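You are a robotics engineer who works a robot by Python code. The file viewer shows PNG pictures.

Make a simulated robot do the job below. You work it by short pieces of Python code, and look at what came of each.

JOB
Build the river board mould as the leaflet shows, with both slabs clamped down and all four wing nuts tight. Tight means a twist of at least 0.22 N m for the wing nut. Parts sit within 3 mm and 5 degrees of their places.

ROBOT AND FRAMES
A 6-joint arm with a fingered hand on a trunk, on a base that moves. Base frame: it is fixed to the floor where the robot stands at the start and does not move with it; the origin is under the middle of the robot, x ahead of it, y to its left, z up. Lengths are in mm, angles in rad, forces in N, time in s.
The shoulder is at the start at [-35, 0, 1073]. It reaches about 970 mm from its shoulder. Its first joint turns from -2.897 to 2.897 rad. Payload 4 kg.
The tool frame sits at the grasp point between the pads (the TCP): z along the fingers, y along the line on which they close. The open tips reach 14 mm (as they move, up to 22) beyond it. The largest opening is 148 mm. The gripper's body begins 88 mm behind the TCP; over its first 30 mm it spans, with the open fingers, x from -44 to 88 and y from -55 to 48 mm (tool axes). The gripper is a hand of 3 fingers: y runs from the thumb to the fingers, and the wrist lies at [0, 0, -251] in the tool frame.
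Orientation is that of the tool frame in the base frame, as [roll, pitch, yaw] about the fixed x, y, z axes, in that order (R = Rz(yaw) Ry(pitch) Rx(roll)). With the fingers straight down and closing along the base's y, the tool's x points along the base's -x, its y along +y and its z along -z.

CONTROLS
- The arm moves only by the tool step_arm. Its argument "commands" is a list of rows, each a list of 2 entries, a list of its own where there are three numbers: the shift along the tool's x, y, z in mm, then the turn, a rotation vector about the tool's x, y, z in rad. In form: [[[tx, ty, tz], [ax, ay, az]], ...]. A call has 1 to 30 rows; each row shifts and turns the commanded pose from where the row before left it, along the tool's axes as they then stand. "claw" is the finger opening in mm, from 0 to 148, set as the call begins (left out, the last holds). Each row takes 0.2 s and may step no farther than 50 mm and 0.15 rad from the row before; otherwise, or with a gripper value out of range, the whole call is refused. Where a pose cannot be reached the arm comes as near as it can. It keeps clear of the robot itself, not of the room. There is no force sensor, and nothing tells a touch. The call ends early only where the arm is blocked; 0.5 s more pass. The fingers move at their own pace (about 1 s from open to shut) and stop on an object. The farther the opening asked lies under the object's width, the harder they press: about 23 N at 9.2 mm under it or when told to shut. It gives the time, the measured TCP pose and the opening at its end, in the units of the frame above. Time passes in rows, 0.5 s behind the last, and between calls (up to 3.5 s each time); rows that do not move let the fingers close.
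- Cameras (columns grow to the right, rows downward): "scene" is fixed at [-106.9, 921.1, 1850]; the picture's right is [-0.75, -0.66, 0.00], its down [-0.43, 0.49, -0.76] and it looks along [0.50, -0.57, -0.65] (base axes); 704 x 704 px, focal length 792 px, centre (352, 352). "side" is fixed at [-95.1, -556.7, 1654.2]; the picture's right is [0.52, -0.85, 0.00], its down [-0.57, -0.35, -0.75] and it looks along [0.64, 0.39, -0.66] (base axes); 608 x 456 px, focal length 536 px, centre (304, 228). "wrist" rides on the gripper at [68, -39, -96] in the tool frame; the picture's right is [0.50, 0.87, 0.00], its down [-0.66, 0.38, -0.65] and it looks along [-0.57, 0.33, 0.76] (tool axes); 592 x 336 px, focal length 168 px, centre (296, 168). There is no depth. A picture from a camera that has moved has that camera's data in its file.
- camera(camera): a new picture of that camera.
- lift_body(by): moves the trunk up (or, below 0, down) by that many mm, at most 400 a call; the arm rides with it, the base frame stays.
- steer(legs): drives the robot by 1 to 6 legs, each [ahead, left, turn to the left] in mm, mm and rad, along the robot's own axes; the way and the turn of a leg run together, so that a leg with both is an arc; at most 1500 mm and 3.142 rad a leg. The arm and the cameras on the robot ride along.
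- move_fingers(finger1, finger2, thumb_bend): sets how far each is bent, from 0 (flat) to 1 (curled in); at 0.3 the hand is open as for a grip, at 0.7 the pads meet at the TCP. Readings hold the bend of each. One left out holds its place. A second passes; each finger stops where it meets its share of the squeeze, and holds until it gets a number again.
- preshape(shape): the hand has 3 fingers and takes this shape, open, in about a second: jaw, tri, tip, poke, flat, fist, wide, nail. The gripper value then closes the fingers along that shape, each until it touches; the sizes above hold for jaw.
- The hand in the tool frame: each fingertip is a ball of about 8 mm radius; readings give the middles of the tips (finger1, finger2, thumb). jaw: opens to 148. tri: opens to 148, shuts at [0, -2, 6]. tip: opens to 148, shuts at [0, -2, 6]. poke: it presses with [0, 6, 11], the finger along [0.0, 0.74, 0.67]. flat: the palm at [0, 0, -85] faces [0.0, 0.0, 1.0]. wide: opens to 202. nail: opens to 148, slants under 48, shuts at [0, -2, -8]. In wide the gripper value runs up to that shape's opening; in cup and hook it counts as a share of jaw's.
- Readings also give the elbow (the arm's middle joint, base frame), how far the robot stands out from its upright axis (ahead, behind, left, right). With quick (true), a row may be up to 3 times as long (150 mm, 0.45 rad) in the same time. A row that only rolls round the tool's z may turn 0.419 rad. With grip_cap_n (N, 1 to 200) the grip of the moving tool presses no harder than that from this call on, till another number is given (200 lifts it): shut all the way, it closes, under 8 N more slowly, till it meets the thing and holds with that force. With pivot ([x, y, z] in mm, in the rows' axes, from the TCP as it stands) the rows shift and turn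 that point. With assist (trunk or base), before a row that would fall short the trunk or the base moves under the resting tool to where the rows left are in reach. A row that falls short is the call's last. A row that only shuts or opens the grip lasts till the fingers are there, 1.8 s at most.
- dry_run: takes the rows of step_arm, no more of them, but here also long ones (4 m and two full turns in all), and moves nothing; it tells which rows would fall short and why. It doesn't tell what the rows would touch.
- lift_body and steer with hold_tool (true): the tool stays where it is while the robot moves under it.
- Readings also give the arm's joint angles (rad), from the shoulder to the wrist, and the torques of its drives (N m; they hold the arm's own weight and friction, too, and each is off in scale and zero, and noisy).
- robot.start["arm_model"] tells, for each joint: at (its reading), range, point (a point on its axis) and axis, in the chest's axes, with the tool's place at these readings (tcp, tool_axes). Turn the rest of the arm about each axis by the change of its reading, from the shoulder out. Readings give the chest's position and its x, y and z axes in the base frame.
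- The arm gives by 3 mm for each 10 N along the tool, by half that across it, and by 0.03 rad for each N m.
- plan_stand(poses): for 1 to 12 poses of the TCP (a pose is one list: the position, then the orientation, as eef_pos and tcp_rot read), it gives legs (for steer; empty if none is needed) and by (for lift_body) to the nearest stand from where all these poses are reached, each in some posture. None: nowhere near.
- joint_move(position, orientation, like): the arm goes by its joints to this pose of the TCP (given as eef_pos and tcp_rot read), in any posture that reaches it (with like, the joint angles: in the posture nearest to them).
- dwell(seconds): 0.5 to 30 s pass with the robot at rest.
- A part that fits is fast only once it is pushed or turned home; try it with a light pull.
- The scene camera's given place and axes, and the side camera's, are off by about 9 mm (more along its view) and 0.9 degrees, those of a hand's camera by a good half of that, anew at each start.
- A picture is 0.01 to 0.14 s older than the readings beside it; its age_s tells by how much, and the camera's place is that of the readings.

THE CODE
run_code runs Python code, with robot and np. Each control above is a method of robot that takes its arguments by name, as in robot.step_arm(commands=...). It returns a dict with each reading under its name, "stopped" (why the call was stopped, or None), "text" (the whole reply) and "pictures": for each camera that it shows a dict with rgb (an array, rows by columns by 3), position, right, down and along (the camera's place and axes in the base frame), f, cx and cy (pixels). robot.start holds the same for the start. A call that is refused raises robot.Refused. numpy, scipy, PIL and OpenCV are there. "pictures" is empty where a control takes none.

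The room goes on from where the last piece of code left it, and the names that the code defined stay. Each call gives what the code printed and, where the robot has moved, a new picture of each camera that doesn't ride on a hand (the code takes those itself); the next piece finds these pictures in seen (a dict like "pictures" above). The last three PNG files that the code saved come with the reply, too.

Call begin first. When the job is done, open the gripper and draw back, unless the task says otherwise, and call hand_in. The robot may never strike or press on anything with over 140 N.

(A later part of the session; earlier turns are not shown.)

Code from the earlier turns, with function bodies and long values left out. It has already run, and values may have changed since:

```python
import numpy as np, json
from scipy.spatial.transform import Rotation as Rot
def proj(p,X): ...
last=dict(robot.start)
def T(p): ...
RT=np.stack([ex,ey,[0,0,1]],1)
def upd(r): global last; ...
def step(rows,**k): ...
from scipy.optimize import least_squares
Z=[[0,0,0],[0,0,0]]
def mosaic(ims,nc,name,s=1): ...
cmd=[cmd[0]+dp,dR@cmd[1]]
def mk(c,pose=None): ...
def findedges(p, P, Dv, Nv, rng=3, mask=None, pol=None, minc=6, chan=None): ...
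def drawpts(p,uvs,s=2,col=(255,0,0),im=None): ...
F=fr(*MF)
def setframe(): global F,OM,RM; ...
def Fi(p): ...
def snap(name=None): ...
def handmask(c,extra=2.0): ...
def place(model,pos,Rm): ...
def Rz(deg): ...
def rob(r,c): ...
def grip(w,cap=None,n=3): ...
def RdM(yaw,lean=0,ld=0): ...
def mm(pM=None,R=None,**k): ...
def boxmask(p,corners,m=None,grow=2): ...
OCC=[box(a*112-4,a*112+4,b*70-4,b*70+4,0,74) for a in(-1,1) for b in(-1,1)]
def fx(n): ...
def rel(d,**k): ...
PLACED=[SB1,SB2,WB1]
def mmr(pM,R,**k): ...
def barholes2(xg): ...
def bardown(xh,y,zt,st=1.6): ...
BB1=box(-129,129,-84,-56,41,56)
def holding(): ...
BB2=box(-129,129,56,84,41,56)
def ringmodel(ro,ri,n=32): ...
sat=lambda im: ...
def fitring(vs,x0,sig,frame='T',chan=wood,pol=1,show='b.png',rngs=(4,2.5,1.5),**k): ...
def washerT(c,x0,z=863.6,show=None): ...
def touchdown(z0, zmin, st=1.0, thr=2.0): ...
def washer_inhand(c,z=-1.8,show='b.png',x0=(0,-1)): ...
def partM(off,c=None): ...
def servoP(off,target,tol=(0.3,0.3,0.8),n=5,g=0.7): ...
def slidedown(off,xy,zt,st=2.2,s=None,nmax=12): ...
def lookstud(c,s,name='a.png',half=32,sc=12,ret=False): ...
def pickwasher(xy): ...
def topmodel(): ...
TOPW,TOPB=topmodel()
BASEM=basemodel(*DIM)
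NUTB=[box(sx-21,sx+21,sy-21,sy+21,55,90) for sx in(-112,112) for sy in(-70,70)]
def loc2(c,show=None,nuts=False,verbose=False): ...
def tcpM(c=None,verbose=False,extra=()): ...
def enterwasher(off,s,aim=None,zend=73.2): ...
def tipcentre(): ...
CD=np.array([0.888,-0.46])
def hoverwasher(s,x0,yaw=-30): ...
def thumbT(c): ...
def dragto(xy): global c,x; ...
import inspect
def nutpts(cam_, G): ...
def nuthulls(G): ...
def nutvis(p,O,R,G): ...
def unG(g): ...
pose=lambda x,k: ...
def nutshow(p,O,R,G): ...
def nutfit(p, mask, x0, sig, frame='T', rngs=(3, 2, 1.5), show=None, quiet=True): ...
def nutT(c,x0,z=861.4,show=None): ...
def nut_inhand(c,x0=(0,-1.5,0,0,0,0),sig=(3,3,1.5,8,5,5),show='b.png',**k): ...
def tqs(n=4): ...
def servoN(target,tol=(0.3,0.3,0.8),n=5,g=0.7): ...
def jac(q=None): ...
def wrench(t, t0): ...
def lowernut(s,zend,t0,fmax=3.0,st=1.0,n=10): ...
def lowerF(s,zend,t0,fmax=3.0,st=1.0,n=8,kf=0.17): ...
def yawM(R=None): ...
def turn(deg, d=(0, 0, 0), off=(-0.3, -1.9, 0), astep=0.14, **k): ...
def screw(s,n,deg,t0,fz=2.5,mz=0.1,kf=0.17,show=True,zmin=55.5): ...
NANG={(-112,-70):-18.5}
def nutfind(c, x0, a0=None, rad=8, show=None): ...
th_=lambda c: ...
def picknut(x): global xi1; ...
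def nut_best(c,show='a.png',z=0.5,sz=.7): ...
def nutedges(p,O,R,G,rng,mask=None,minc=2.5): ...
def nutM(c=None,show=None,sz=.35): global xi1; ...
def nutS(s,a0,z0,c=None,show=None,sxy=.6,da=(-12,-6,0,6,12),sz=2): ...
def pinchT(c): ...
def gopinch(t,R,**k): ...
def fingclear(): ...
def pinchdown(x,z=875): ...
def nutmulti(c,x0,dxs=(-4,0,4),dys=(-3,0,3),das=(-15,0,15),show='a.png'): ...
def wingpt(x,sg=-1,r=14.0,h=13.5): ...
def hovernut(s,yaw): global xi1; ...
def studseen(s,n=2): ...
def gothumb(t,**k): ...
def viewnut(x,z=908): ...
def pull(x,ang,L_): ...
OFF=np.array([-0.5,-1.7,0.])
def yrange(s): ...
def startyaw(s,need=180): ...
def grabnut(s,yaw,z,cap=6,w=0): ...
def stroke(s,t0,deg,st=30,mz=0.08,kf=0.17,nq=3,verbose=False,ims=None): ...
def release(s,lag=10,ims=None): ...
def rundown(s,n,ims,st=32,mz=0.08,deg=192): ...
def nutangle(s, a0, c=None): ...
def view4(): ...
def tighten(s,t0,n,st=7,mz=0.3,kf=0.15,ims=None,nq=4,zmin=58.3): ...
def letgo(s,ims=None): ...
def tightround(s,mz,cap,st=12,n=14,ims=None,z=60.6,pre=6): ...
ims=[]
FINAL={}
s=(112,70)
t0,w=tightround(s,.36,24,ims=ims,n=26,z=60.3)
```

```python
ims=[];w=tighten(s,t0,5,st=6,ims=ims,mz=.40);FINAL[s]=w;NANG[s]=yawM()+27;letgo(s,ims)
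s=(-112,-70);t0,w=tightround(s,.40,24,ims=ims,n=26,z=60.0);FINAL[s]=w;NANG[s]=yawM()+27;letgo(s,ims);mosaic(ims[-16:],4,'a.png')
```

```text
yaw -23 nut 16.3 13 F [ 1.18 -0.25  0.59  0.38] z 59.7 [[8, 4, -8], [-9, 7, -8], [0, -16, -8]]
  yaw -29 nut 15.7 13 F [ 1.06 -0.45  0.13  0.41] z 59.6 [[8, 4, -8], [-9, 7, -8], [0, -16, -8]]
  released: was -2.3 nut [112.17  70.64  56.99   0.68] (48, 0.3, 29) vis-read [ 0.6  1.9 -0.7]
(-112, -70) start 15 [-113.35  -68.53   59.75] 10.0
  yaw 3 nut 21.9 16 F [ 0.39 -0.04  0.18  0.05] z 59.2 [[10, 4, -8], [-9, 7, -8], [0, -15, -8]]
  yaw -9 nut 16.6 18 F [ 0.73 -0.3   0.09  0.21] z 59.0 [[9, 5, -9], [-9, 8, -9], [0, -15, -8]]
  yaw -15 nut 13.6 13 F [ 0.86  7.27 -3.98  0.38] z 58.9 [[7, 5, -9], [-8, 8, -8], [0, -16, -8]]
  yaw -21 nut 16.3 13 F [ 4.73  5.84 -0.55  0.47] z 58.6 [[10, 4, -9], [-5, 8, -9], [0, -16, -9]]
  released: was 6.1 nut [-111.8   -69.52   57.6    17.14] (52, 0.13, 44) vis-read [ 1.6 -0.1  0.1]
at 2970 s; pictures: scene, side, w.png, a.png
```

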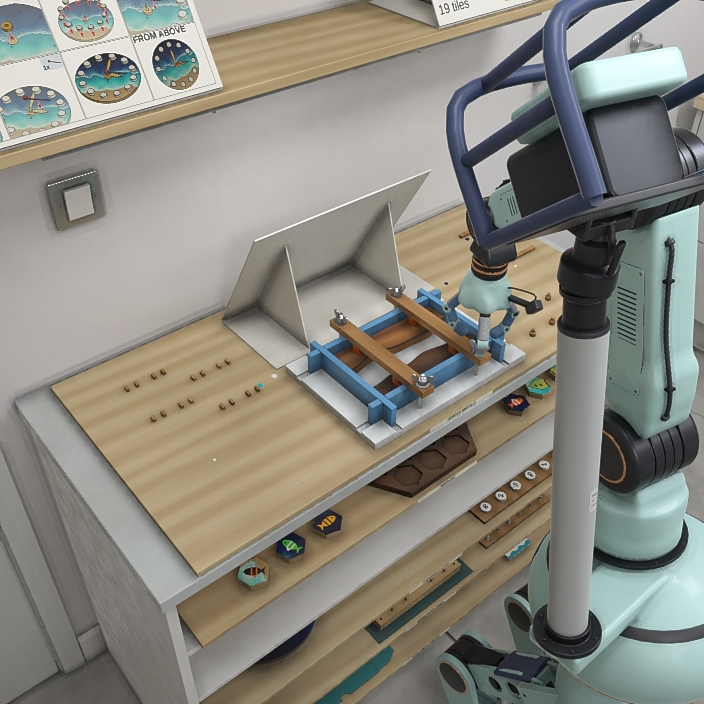

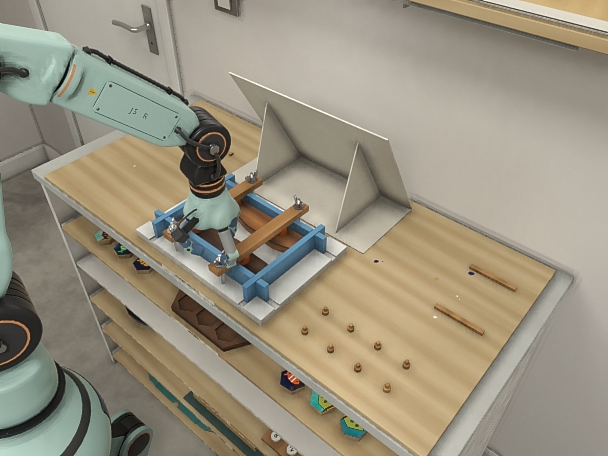

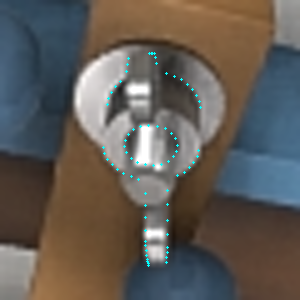

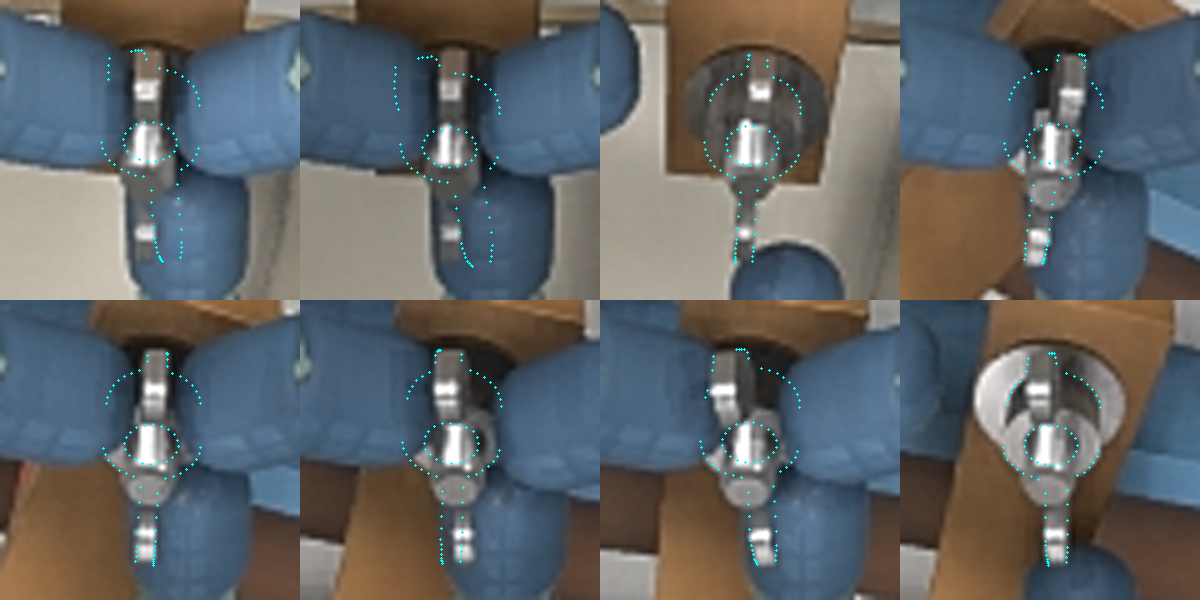

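```python
NANG[(-112,-70)]=17.1;NANG[(112,70)]=0.7
def tighten2(s,t0,n,st=6,mz=0.38,kf=0.15,ims=None,zmin=58.3):
    w=wrench(tqs(3),t0);lo,hi=yrange(s)
    for k in range(n):
        if (yawM()-lo)%360<st: print('end of range');break
        e=np.clip(w[:2]*kf,-1,1);dz=np.clip(w[2]*0.15,-.6,.6)
        if Fi(cmd[0])[2]+dz<zmin: dz=max(dz,0)
        turn(st if w[3]<0.3 else 4,[e[0],e[1],dz],off=OFF,astep=.06);w=wrench(tqs(5),t0)
        if w[3]>mz-.05: w=(w+2*wrench(tqs(9),t0))/3
        p,c=tcpM();print('  yaw',round(yawM()),'F',np.round(w,2),'z',round(p[2],1),np.round(np.array(last['fingertips'])).astype(int).tolist())
        if ims is not None: ims.append(lookstud(c,s,ret=True,half=30,sc=5))
        if w[3]>mz or np.linalg.norm(w[:3])>16: break
    return w
def finalround(s,ims,cap=14,n=16,mz=.38,z=60.0,pre=10):
    lo,hi=yrange(s);a=NANG[s]-pre;y0=a+180*np.floor((hi+4-a)/180);a0=y0+pre;t0,p,v=grabnut(s,y0,z,cap=cap);print(s,'nut at',round(a0,1),'start',round(y0),p,last['width'])
    w=tighten2(s,t0,n,ims=ims,mz=mz);yw=yawM()
    turn(-8,off=OFF,astep=.05);step([Z]*3,claw=46,grip_cap_n=200);rel([0,0,3],step_=4)
    x,c=nutS(s,min(yw+30,a0),57.3,da=(-10,-5,0,5,10));ims.append(view4());NANG[s]=x[3];rel([0,0,22],step_=10)
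    print('  nut now',x[:4],nutfit.q,'turned',round((a0-x[3]+180)%360-180,1),'lag',round(x[3]-yw,1),'Mz',round(w[3],2));FINAL[s]=w
ims=[];finalround((112,70),ims);mosaic(ims[-12:],4,'a.png')
```

```text
(112, 70) nut at 0.7 start -9 [112.19  71.76  60.62] 10.5
  yaw -15 F [0.52 0.46 3.41 0.05] z 60.8 [[11, 6, -9], [-8, 7, -8], [0, -15, -9]]
  yaw -21 F [2.49 2.93 1.22 0.09] z 61.0 [[11, 6, -8], [-8, 7, -7], [0, -14, -8]]
  yaw -27 F [-0.96  3.57  0.28  0.21] z 61.2 [[7, 8, -9], [-7, 8, -7], [0, -15, -9]]
  yaw -33 F [6.05 1.32 3.   0.31] z 61.3 [[10, 6, -9], [-6, 8, -8], [1, -16, -8]]
  yaw -37 F [5.98 1.48 2.67 0.37] z 61.3 [[10, 5, -9], [-5, 8, -8], [1, -16, -8]]
  yaw -41 F [-0.22 -1.06 -0.2   0.41] z 61.2 [[10, 5, -9], [-4, 8, -9], [0, -17, -8]]
  nut now [112.4   70.47  56.16  -4.46] (50, 0.14, 39) turned 5.2 lag 36.8 Mz 0.41
at 3015 s; pictures: scene, side, w.png, a.png
```

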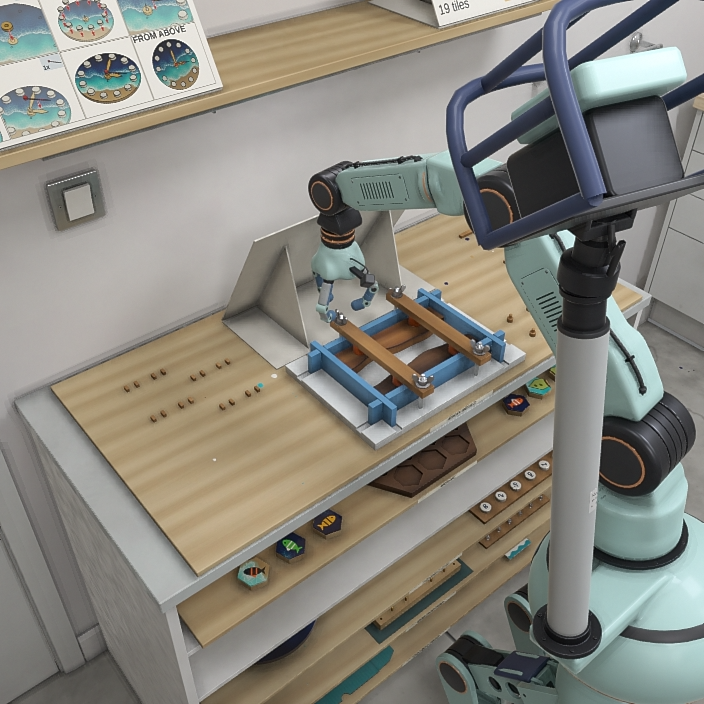

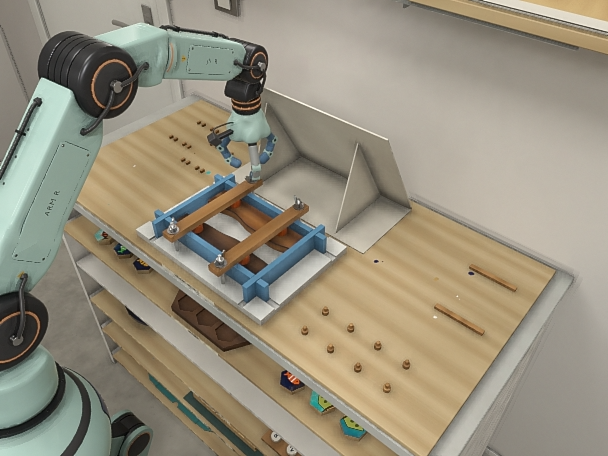

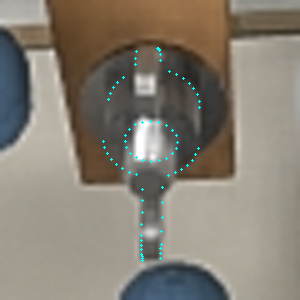

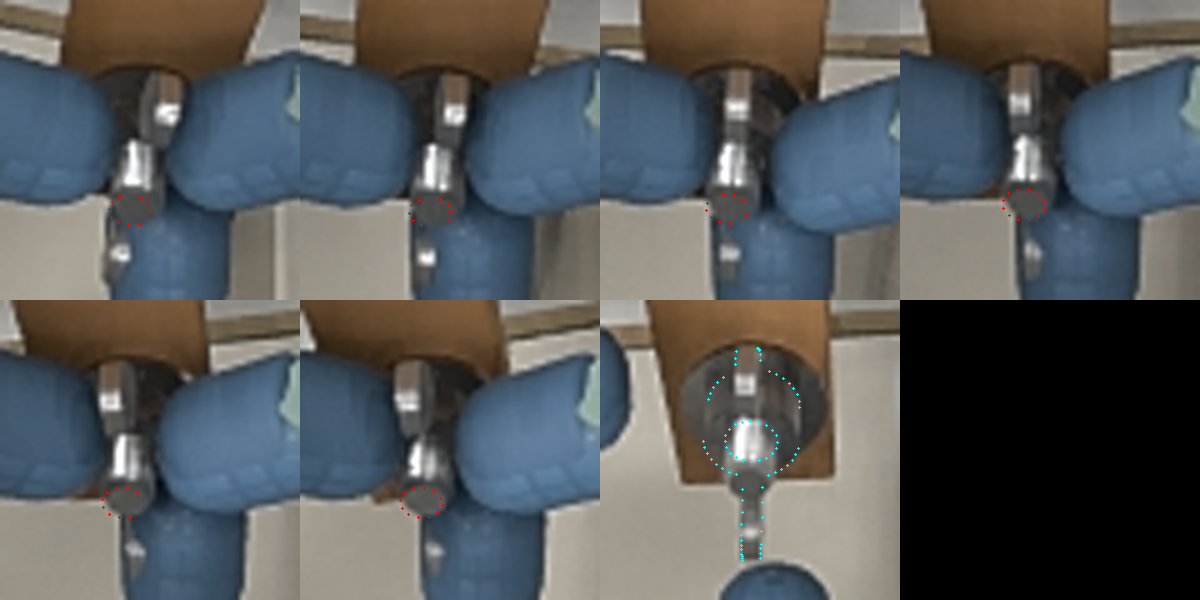

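```python
ims=[];finalround((112,-70),ims,n=26);mosaic(ims[-12:],4,'b.png')
ims=[];finalround((-112,70),ims,n=26);mosaic(ims[-12:],4,'a.png');print(NANG)
```

```text
(112, -70) nut at 71.3 start 61 [109.76 -69.77  60.22] 8.7
  yaw 55 F [-0.1   1.32 -0.23 -0.  ] z 60.7 [[10, 5, -8], [-9, 7, -8], [1, -15, -7]]
  yaw 49 F [-0.43  0.21 -0.45  0.1 ] z 60.3 [[10, 4, -8], [-9, 8, -7], [1, -15, -7]]
  yaw 43 F [-0.63 -0.01 -0.    0.17] z 60.5 [[10, 4, -8], [-9, 7, -9], [1, -15, -7]]
  yaw 37 F [-2.33 -2.71  2.72  0.16] z 60.1 [[8, 4, -8], [-9, 7, -9], [1, -15, -7]]
  yaw 31 F [0.3  0.75 0.35 0.18] z 60.3 [[8, 4, -8], [-9, 7, -9], [1, -15, -7]]
  yaw 25 F [0.41 0.28 0.06 0.22] z 60.3 [[8, 4, -8], [-9, 7, -9], [1, -15, -7]]
  yaw 19 F [3.08 2.66 2.88 0.26] z 60.4 [[8, 4, -8], [-9, 7, -9], [1, -15, -7]]
  yaw 13 F [0.95 0.43 0.08 0.26] z 60.6 [[8, 4, -8], [-9, 7, -9], [1, -15, -7]]
  yaw 7 F [-1.61  2.74 -0.36  0.2 ] z 60.7 [[8, 4, -8], [-9, 7, -9], [1, -15, -7]]
  yaw 1 F [0.94 0.1  0.04 0.27] z 60.8 [[8, 4, -8], [-9, 8, -8], [0, -16, -8]]
  yaw -5 F [ 0.2   0.77 -0.21  0.26] z 60.6 [[8, 4, -8], [-9, 8, -8], [0, -16, -8]]
  yaw -11 F [ 0.43 -0.89 -0.26  0.32] z 60.8 [[8, 4, -8], [-9, 8, -8], [0, -16, -8]]
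  yaw -15 F [ 0.08 -0.41 -0.12  0.35] z 60.8 [[8, 4, -8], [-8, 9, -8], [0, -16, -8]]
  yaw -19 F [-1.26  0.86 -0.21  0.31] z 60.8 [[8, 4, -8], [-7, 9, -8], [0, -16, -8]]
  yaw -23 F [-3.02  2.33 -0.44  0.41] z 60.9 [[8, 4, -8], [-7, 9, -8], [-1, -16, -7]]
  nut now [111.34 -69.39  58.11  16.5 ] (50, 0.15, 41) turned 54.8 lag 39.2 Mz 0.41
(-112, 70) nut at 43.1 start 33 [-113.54   71.63   59.57] 10.2
  yaw 27 F [ 1.48  3.6   0.15 -0.  ] z 59.9 [[9, 5, -8], [-9, 7, -8], [1, -16, -8]]
  yaw 21 F [0.53 1.86 0.04 0.03] z 60.0 [[9, 5, -8], [-9, 7, -8], [1, -16, -8]]
  yaw 15 F [1.8  3.25 0.02 0.18] z 59.8 [[9, 5, -8], [-9, 6, -7], [1, -16, -8]]
  yaw 9 F [-2.23  3.47  2.85  0.32] z 59.3 [[6, 7, -8], [-8, 8, -8], [1, -16, -8]]
  yaw 5 F [0.68 1.18 0.51 0.31] z 59.4 [[8, 6, -7], [-8, 8, -8], [0, -18, -9]]
  yaw 1 F [2.63 2.28 0.29 0.31] z 59.6 [[8, 4, -8], [-8, 7, -8], [0, -18, -9]]
  yaw -3 F [-1.69  2.24 -0.26  0.31] z 59.3 [[8, 4, -8], [-7, 9, -7], [0, -18, -9]]
  yaw -7 F [-1.87  0.64 -0.33  0.3 ] z 59.2 [[6, 3, -8], [-7, 9, -7], [0, -18, -9]]
  yaw -11 F [-3.39  2.82 -4.01  0.32] z 59.0 [[7, 3, -9], [-6, 9, -9], [0, -18, -9]]
  yaw -15 F [-2.29  2.36 -3.69  0.34] z 58.6 [[7, 2, -9], [-6, 9, -9], [0, -18, -9]]
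  yaw -19 F [ 0.55 -0.93  0.13  0.34] z 58.3 [[7, 2, -9], [-6, 9, -9], [0, -18, -8]]
  yaw -23 F [2.33 1.5  0.47 0.38] z 57.7 [[7, 2, -9], [-4, 8, -10], [0, -18, -8]]
  nut now [-112.58   70.13   57.98   22.43] (44, 0.14, 35) turned 20.7 lag 45.3 Mz 0.38
{(-112, -70): 17.1, (112, -70): np.float64(16.498362849968085), (112, 70): np.float64(-4.46251247371247), (-112, 70): np.float64(22.42813701407836)}
at 3154 s; pictures: scene, side, b.png, w.png, a.png
```

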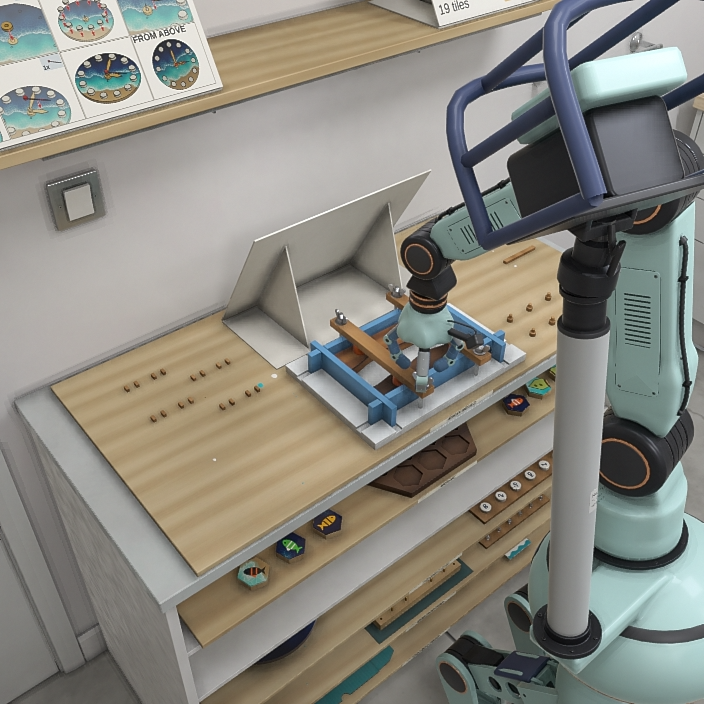

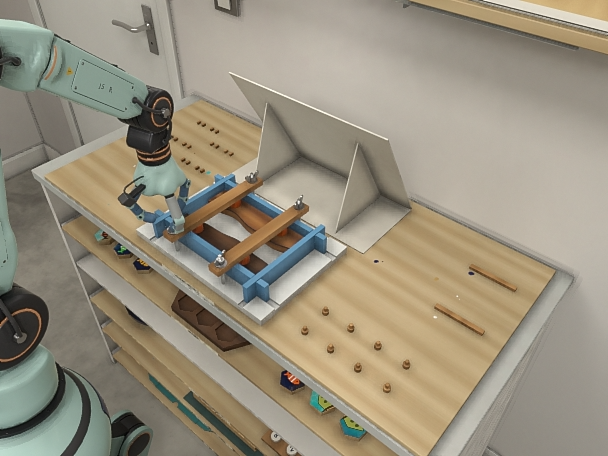

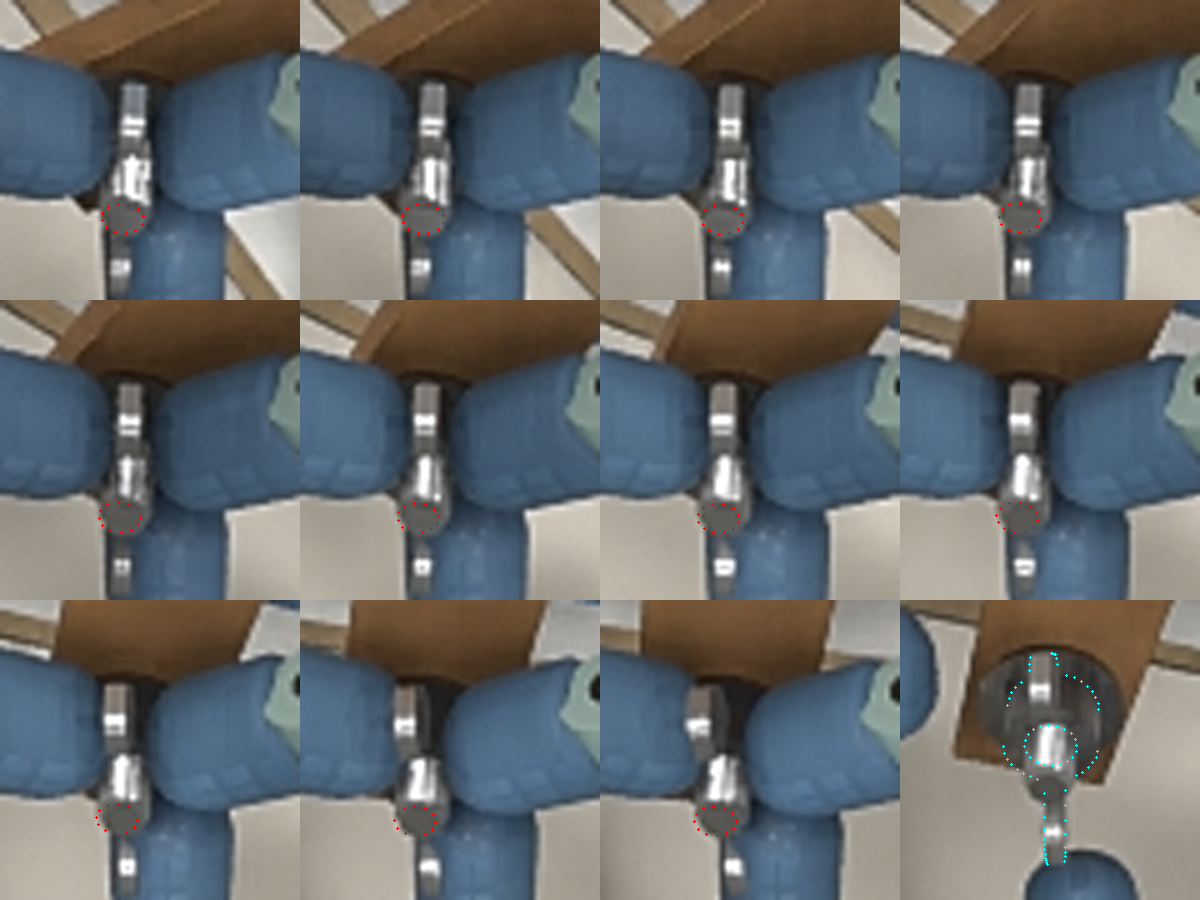

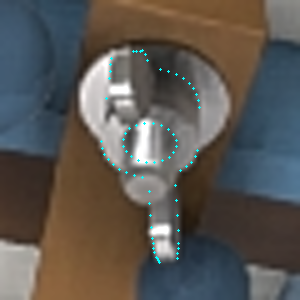

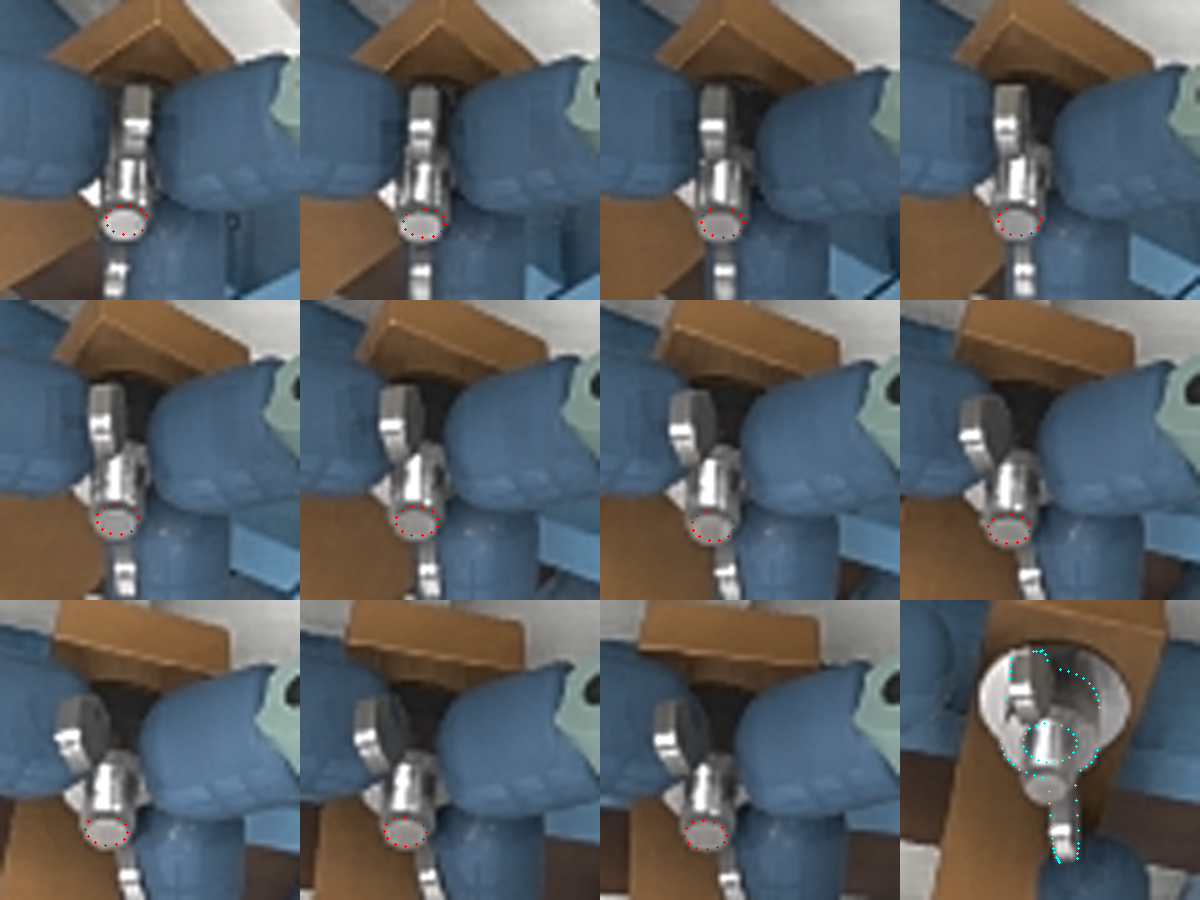

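```python
def couple(s,ims,mz=0.33,n=24,b=.635):
    global OFF
    p0=Fi(cmd[0]);mm([p0[0],p0[1],max(p0[2],112)],quiet=True,step_=15)
    upd(robot.preshape(shape='jaw'));step([Z],claw=40,grip_cap_n=200);upd(robot.move_fingers(finger1=b,thumb_bend=b,finger2=.58))
    tips=np.array(last['fingertips']);r=(np.hypot(*tips[0,:2])+np.hypot(*tips[2,:2]))/2;M=np.r_[CD*r/2,0] if len(CD)==2 else CD*r/2
    y0=(NANG[s]+102+140)%180-140;R=RdM(y0);tgt=np.array([s[0],s[1],76.6])-(RM.T@R)@M
    mmr([tgt[0],tgt[1],112],R,quiet=True,step_=25);mm([tgt[0],tgt[1],96],quiet=True,step_=8)
    p,c=tcpM();t0=tqs(3);rel(np.r_[np.clip(tgt[:2]-p[:2],-3,3)*.8,-10],step_=4)
    for i in range(4):
        p,c=tcpM();e=tgt-p;w=wrench(tqs(2),t0)
        if np.linalg.norm(w[:3])>5: raise RuntimeError(f'contact {w} {p}')
        if np.abs(e).max()<0.7: break
        rel(e*np.where(np.abs(e)>2,1,.7),step_=3)
    x,c=nutS(s,NANG[s],57.4,da=(-4,0,4));a0=x[3];ims.append(view4());t0=tqs(12);print(s,'r',round(r,1),'yaw',round(y0),'nut',round(a0,1),nutfit.q,p)
    w=np.zeros(4)
    for k in range(n):
        if yawM()<-135 and s[0]>0: break
        e=np.clip(w[:2]*.15,-1,1);turn(6 if w[3]<.08 else 3,[e[0],e[1],np.clip(w[2]*.12,-.5,.5)],off=M,astep=.05);w=wrench(tqs(5),t0)
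        if w[3]>mz-.05: w=(w+3*wrench(tqs(14),t0))/4
        print('  yaw',round(yawM()),'F',np.round(w,2),np.round(np.array(last['fingertips'])[[0,2]]).astype(int).tolist())
        if w[3]>mz or np.linalg.norm(w[:3])>14: break
    p,c=tcpM();ims.append(lookstud(c,s,ret=True,half=30,sc=5))
    turn(-16,off=M,astep=.05);x,c=nutS(s,a0-4,57.4,da=(-12,-8,-4,0,4));ims.append(view4());NANG[s]=x[3]
    print('  nut now',round(x[3],1),nutfit.q,'turned',round(a0-x[3],1),'Mz',round(w[3],2),'unloaded',wrench(tqs(8),t0));rel([0,0,30],step_=6);CHK[s]=(round(w[3],2),round(a0-x[3],1))
CHK={};print(CD);ims=[];couple((-112,70),ims);mosaic(ims,3,'a.png')
```

```text
[ 0.89 -0.46]
(-112, 70) r 21.5 yaw -56 nut 23.0 (50, 0.15, 45) [-103.11   65.15   77.19]
  yaw -62 F [ 0.04 -0.01 -0.21 -0.  ] [[19, 11, 6], [0, -22, 6]]
  yaw -68 F [-0.48  1.2   0.3  -0.02] [[19, 10, 5], [0, -22, 6]]
  yaw -74 F [-0.36 -1.22  0.29  0.11] [[20, 11, 4], [0, -20, 6]]
  yaw -77 F [ 1.6  -0.37  0.99  0.27] [[18, 10, 9], [0, -20, 6]]
  yaw -80 F [ 1.84 -2.34  0.64  0.22] [[19, 7, 7], [-1, -20, 5]]
  yaw -83 F [ 1.47 -6.39  3.92  0.2 ] [[19, 12, 7], [0, -16, 4]]
  yaw -86 F [-3.18  5.33  0.32  0.29] [[20, 11, 6], [0, -16, 5]]
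  yaw -89 F [-0.85 -0.46  2.82  0.35] [[20, 10, 7], [0, -16, 5]]
  nut now 14.5 (43, 0.19, 35) turned 8.5 Mz 0.35 unloaded [-0.22  0.31  0.05  0.01]
at 3214 s; pictures: scene, side, w.png, a.png
```

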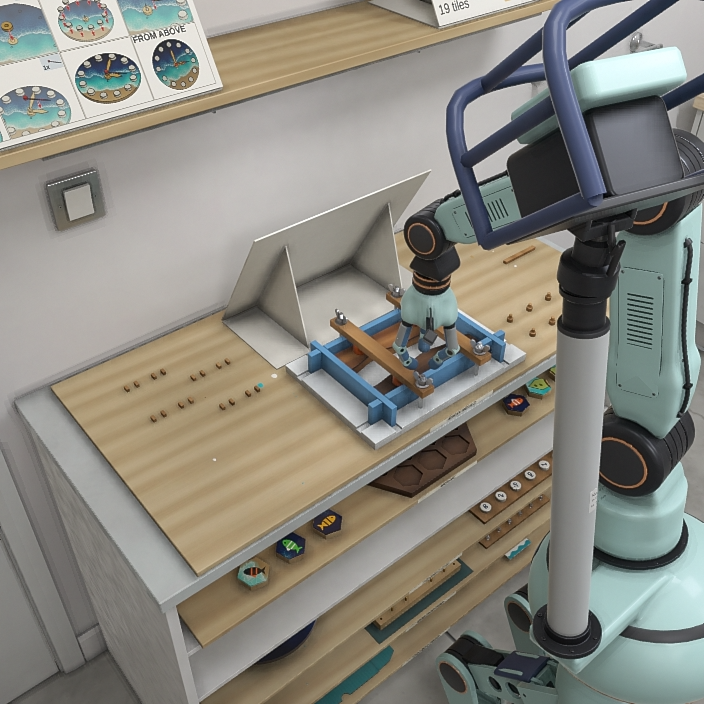

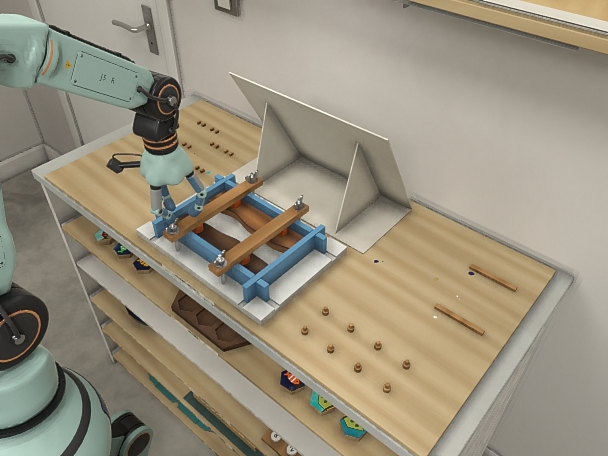

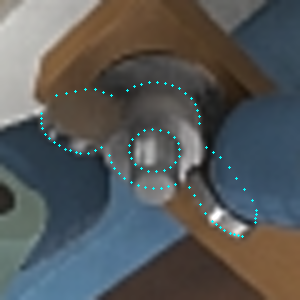

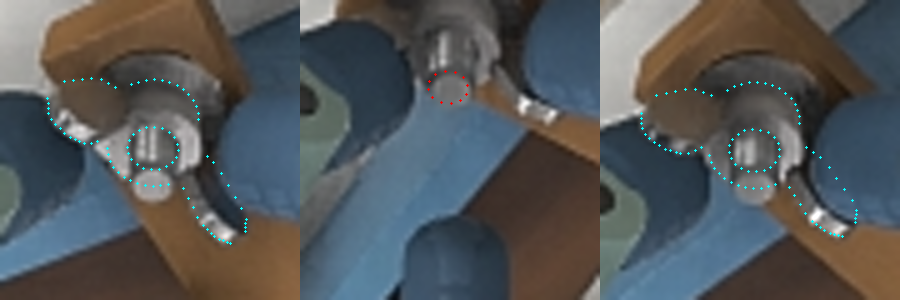

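```python
ims=[];couple((112,70),ims,mz=.34);couple((112,-70),ims,mz=.34);mosaic(ims,3,'a.png');print(CHK)
```

```text
(112, 70) r 20.7 yaw -82 nut -4.1 (53, 0.13, 49) [117.76  61.35  76.72]
  yaw -88 F [-0.11  0.08  0.3   0.01] [[18, 10, 7], [0, -20, 6]]
  yaw -94 F [-0.09  0.03  0.17  0.03] [[18, 11, 5], [0, -21, 5]]
  yaw -100 F [ 0.31 -0.38 -1.58  0.13] [[19, 9, 6], [0, -23, 5]]
  yaw -103 F [-2.65  1.16 -0.3   0.15] [[19, 9, 6], [1, -9, 0]]
  yaw -106 F [-2.21  0.82  0.73  0.08] [[19, 8, 7], [0, -23, 6]]
  yaw -112 F [-7.02 -5.34 -0.38  0.29] [[21, 11, 6], [0, -11, 2]]
  yaw -115 F [-0.32  3.93  2.29  0.12] [[18, 10, 8], [0, -21, 6]]
  yaw -118 F [-1.13  3.37  0.52  0.02] [[20, 11, 7], [0, -20, 6]]
  yaw -124 F [1.67 8.53 0.25 0.12] [[17, 10, 5], [0, -21, 6]]
  yaw -127 F [1.47 4.66 1.32 0.09] [[19, 9, 8], [0, -21, 6]]
  yaw -130 F [1.51 3.3  1.25 0.04] [[20, 12, 6], [0, -21, 6]]
  yaw -136 F [1.39 7.47 0.86 0.12] [[19, 11, 8], [0, -21, 6]]
  nut now -7.1 (45, 0.3, 31) turned 3.0 Mz 0.12 unloaded [-0.18  0.18  0.7   0.02]
Traceback (most recent call last):
  File "code274", line 1, in <module>
    ims=[];couple((112,70),ims,mz=.34);couple((112,-70),ims,mz=.34);mosaic(ims,3,'a.png');print(CHK)
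                                       ~~~~~~^^^^^^^^^^^^^^^^^^^^^^
  File "code273", line 11, in couple
    if np.linalg.norm(w[:3])>5: raise RuntimeError(f'contact {w} {p}')
                                ^^^^^^^^^^^^^^^^^^^^^^^^^^^^^^^^^^^^^^
RuntimeError: contact [-0.09 -5.37  1.8   0.06] [120.96 -75.58  77.24]
at 3288 s; pictures: scene, side, w.png
```

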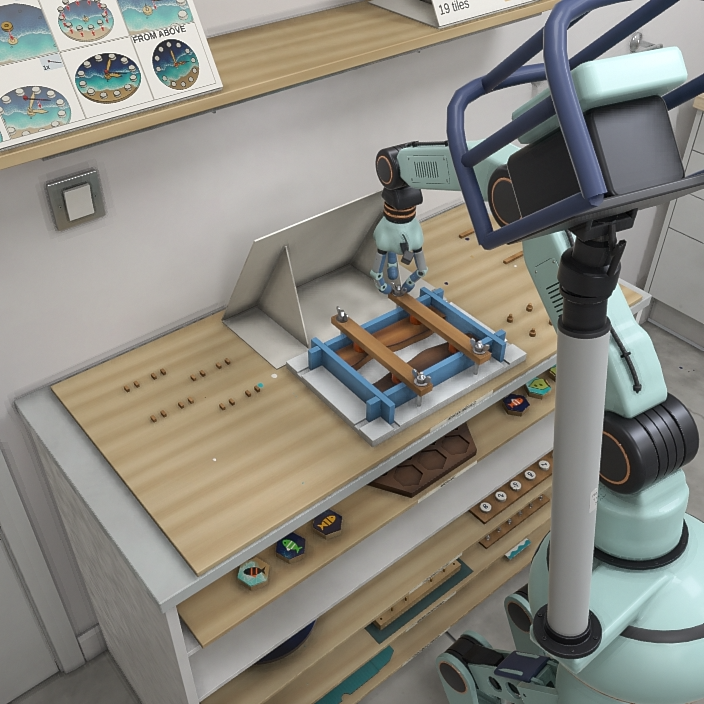

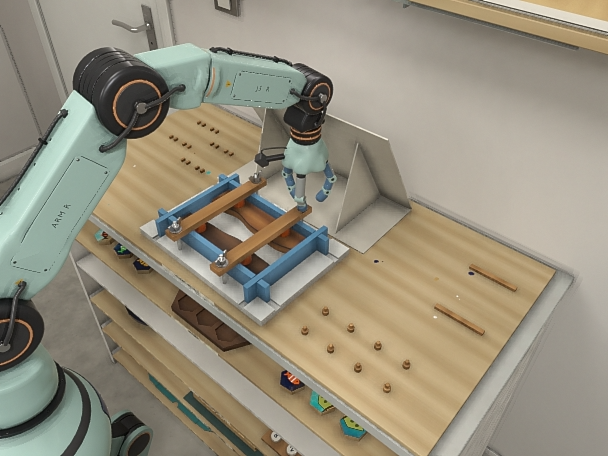

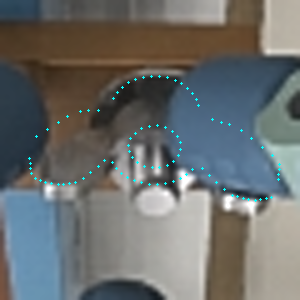

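```python
rel([0,-1,12],step_=3);rel([0,0,30],step_=8)
print(wrench(tqs(3),tqs(3)))
mosaic(ims,3,'b.png')
mm([0,0,130],RdM(-30),quiet=True);upd(robot.preshape(shape='jaw'));grip(100,200);c=snap('a.png')
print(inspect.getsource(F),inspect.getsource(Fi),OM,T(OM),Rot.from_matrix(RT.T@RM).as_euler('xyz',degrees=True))
```

```text
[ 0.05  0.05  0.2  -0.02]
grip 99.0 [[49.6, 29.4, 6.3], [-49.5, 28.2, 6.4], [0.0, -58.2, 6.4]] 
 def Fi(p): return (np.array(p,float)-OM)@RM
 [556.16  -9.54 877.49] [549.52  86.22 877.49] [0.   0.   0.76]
at 3296 s; pictures: scene, side, b.png, a.png
```

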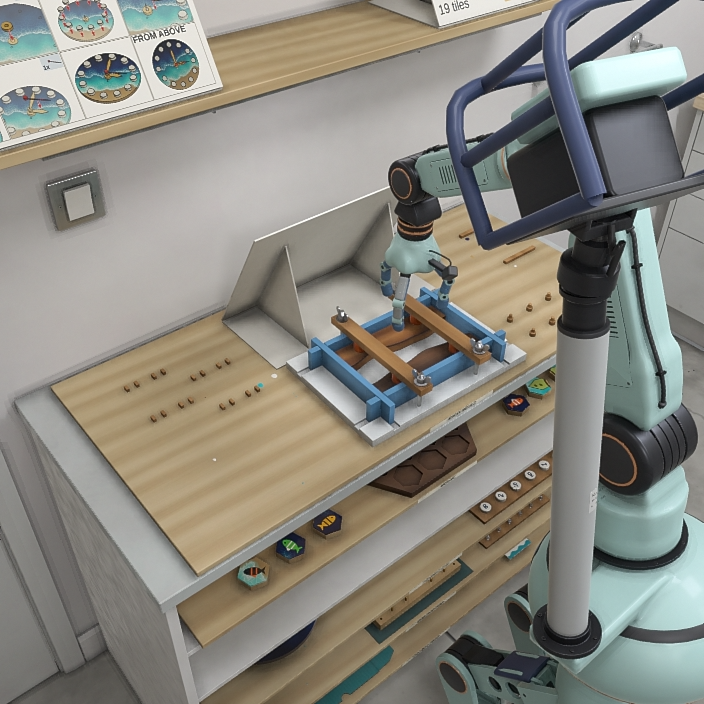

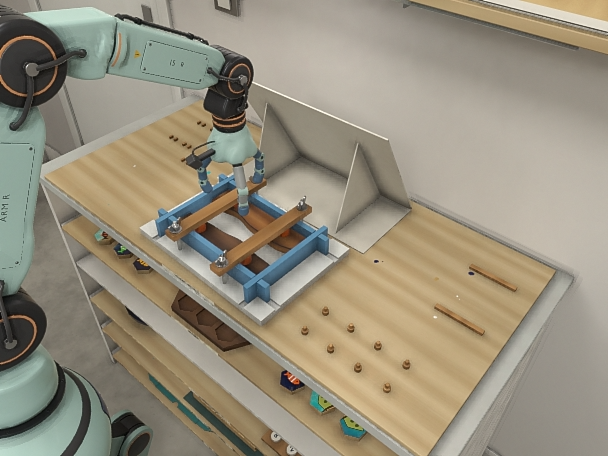

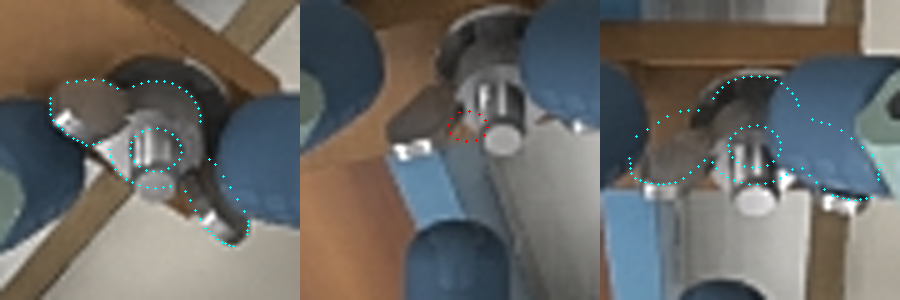

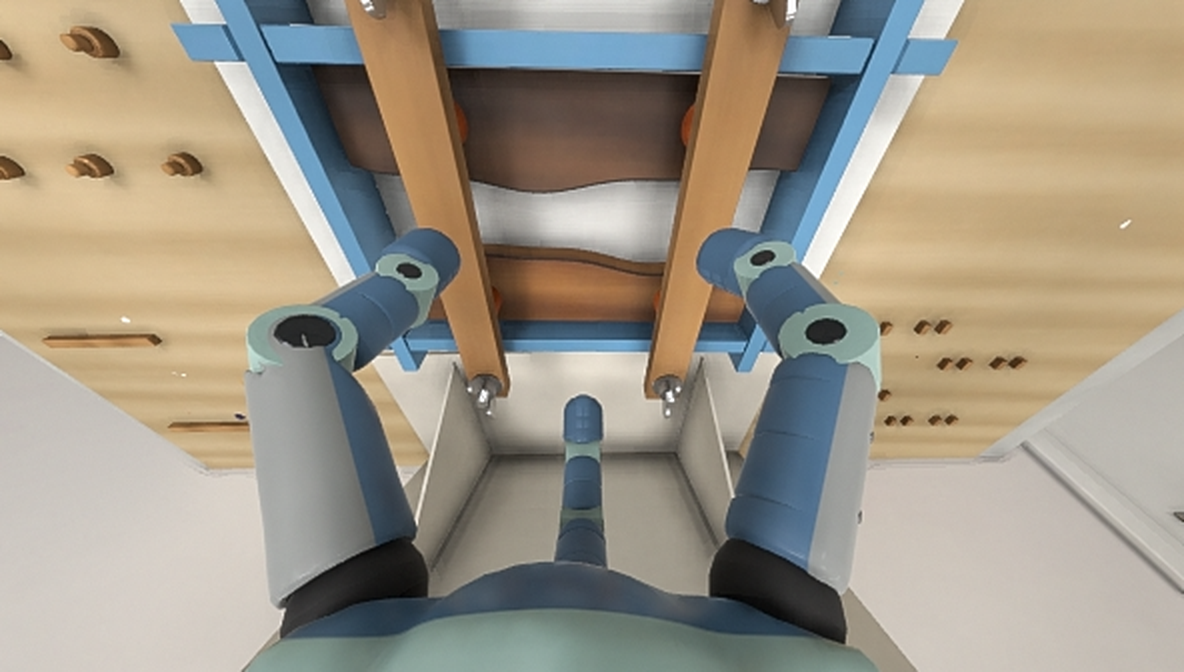

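```python
OM0,RM0,F0=OM.copy(),RM.copy(),F
def setmould(d):
    global OM,RM,F
    OM=OM0+RM0@np.array([d[0],d[1],0]);RM=RM0@Rz(d[2]);o_,r_=OM.copy(),RM.copy();F=lambda P:np.array(P,float)@r_.T+o_
MV=[c]
for pm,yw in (([-60,0,150],-30),([-20,40,150],-100),([-20,-40,150],40),([40,0,140],-30)):
    mmr(pm,RdM(yw),quiet=True);MV.append(snap())
def mouldedges(c,rng):
    p=mk(c,c['m']);m0=handmask(c)
    for b_ in NUTB: m0=boxmask(p,F(b_),m0,grow=1)
    m1=m0
    for b_ in [BB1,BB2]+OCC: m1=boxmask(p,F(b_),m1,grow=2)
    m2=m1
    for b_ in PLACED: m2=boxmask(p,F(b_),m2,grow=2)
    out=[]
    for M,m in ((TOPB,m0),(TOPW,m1),(BASEM[:3],m2)):
        i,uv,n=findedges(p,*place(M,OM,RM),rng,m,minc=5);out.append((M[0][i],uv,n))
    return p,np.vstack([o[0] for o in out]),np.vstack([o[1] for o in out]),np.vstack([o[2] for o in out])
def fitmould(MV,d,rngs=(6,4,3,2,1.5)):
    d=np.array(d,float)
    for rng in rngs:
        setmould(d);E=[mouldedges(c,rng) for c in MV]
        def f(d):
            o_=OM0+RM0@np.array([d[0],d[1],0]);r_=RM0@Rz(d[2])
            return np.concatenate([rob(np.sum((proj(p,P@r_.T+o_)-uv)*n,1)/0.6,1.5 if rng<2.5 else 3) for p,P,uv,n in E])
        r=least_squares(f,d);d=r.x
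    setmould(d);print(d,len(r.fun),np.median(abs(r.fun))*.6,(abs(r.fun)<1.2).sum());return d,E
for d0 in ([0,0,0],[4,-3,-1.5],[6,0,-2]): dM,E=fitmould(MV,d0)
mosaic([drawpts(p,proj(p,F(P)),1) for p,P,uv,n in E[1:]],2,'a.png')
```

```text
[ 2.19 -4.83 -1.79] 1556 0.24596307434597228 1472
[ 2.19 -4.83 -1.79] 1556 0.2459630593776602 1472
[ 2.19 -4.83 -1.79] 1556 0.24596317713308868 1472
at 3306 s; pictures: scene, side, a.png
```

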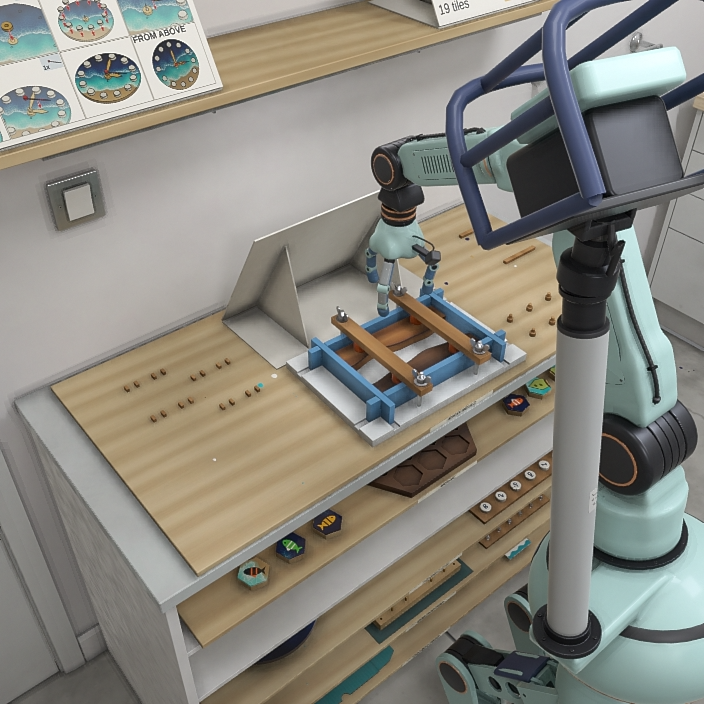

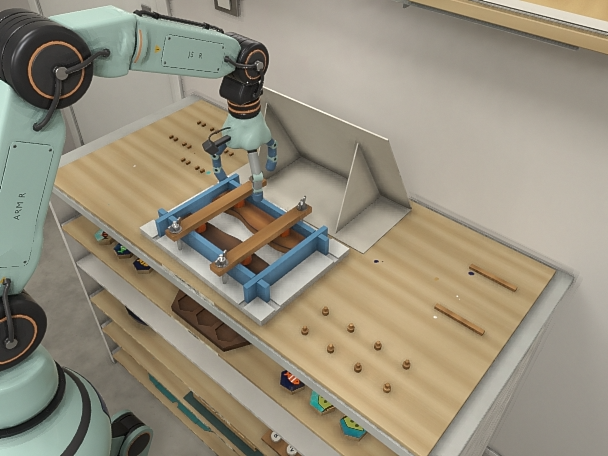

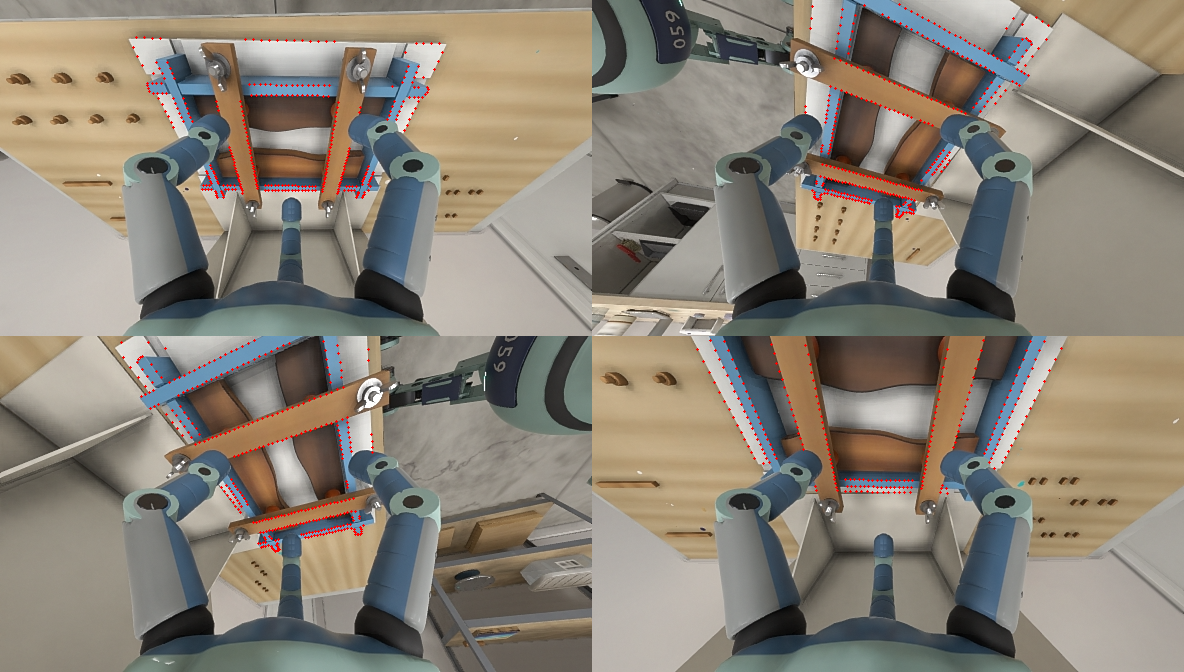

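```python
def couple(s,ims,mz=0.32,n=30):
    p0=Fi(cmd[0]);mm([p0[0],p0[1],max(p0[2],112)],quiet=True,step_=15)
    upd(robot.preshape(shape='jaw'));step([Z],claw=40,grip_cap_n=200);upd(robot.move_fingers(finger1=.675,thumb_bend=.612,finger2=.58))
    tips=np.array(last['fingertips']);M=np.r_[(tips[0,:2]+tips[2,:2])/2,0];d=(RM.T@RdM(0))@(tips[2]-tips[0]);sep=np.hypot(*d[:2])
    wa=np.degrees(np.arctan2(d[1],d[0])-np.arcsin(16/sep));rt=-tips[2,1]   # wing direction at touch, for yaw 0
    y0=(NANG[s]-wa+16+120)%180-120;R=RdM(y0);tgt=np.array([s[0],s[1],76.2])-(RM.T@R)@M
    mmr([tgt[0],tgt[1],112],R,quiet=True,step_=25);mm([tgt[0],tgt[1],96],quiet=True,step_=8)
    p,c=tcpM();t0=tqs(3);rel(np.r_[np.clip(tgt[:2]-p[:2],-3,3)*.8,-10],step_=4)
    for i in range(4):
        p,c=tcpM();e=tgt-p;w=wrench(tqs(2),t0)
        if np.linalg.norm(w[:3])>4: rel([0,0,25],step_=4);raise RuntimeError(f'contact {w} {p}')
        if np.abs(e).max()<0.7: break
        rel(e*np.where(np.abs(e)>2,1,.7),step_=3)
    x,c=nutS(s,NANG[s],57.4,da=(-4,0,4));a0=x[3];ims.append(view4());t0=tqs(12);print(s,'sep',round(sep,1),'yaw',round(y0),'nut',round(a0,1),nutfit.q,p)
    w=np.zeros(4);tot=0
    for k in range(n):
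        if yawM()<-138 or tot>52: break
        e=np.clip(w[:2]*.15,-1,1);da=0 if np.hypot(*w[:2])>3.5 else (4 if w[3]<.06 else 2);tot+=da
        turn(da,[e[0],e[1],np.clip(w[2]*.12,-.5,.5)],off=M,astep=.05);w=wrench(tqs(5),t0)
        if w[3]>mz-.05: w=(w+3*wrench(tqs(14),t0))/4
        print('  yaw',round(yawM()),'F',np.round(w,2),np.round(np.array(last['fingertips'])[[0,2]]).astype(int).tolist())
        if w[3]>mz or np.linalg.norm(w[:3])>8 or -last['fingertips'][2][1]<rt-4.5: break
    p,c=tcpM();ims.append(lookstud(c,s,ret=True,half=30,sc=5));vr=np.round((c['v'][0]-c['m'][0])@RM,1)
    turn(-18,off=M,astep=.05);x,c=nutS(s,a0-4,57.4,da=(-12,-8,-4,0,4));ims.append(view4());NANG[s]=x[3]
    print('  nut now',round(x[3],1),nutfit.q,'turned',round(a0-x[3],1),'Mz',round(w[3],2),'unloaded',wrench(tqs(8),t0),'vis-read',vr);rel([0,0,30],step_=6);CHK[s]=(round(w[3],2),round(a0-x[3],1))
NANG[(112,70)]=-4.5
ims=[];couple((112,70),ims);mosaic(ims,3,'a.png')
```

```text
(112, 70) sep 33.7 yaw -70 nut -5.0 (53, 0.15, 46) [122.46  68.01  76.43]
  yaw -74 F [-0.06  0.03  0.27 -0.01] [[12, 7, 7], [0, -25, 6]]
  yaw -78 F [ 0.04 -0.06 -0.12  0.  ] [[12, 7, 7], [0, -25, 6]]
  yaw -82 F [ 0.01 -0.3  -0.18  0.02] [[12, 7, 7], [0, -25, 6]]
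  yaw -86 F [-0.01 -1.13 -0.11  0.05] [[12, 7, 8], [0, -25, 6]]
  yaw -90 F [ 0.31 -1.   -0.67  0.11] [[14, 7, 6], [0, -24, 5]]
  yaw -92 F [ 0.09 -0.54 -0.43  0.22] [[13, 7, 6], [0, -25, 5]]
  yaw -94 F [ 0.27 -1.98  1.31  0.28] [[13, 8, 7], [0, -24, 6]]
  yaw -96 F [ 0.76 -2.32 -2.21  0.3 ] [[14, 7, 6], [0, -25, 5]]
  yaw -98 F [-1.04  0.84  2.35  0.4 ] [[15, 6, 7], [0, -24, 7]]
  nut now -7.0 (51, 0.26, 33) turned 2.0 Mz 0.4 unloaded [-0.01  0.53 -0.04  0.01] vis-read [ 0.7 -1.1 -0.4]
at 3374 s; pictures: scene, side, w.png, a.png
```

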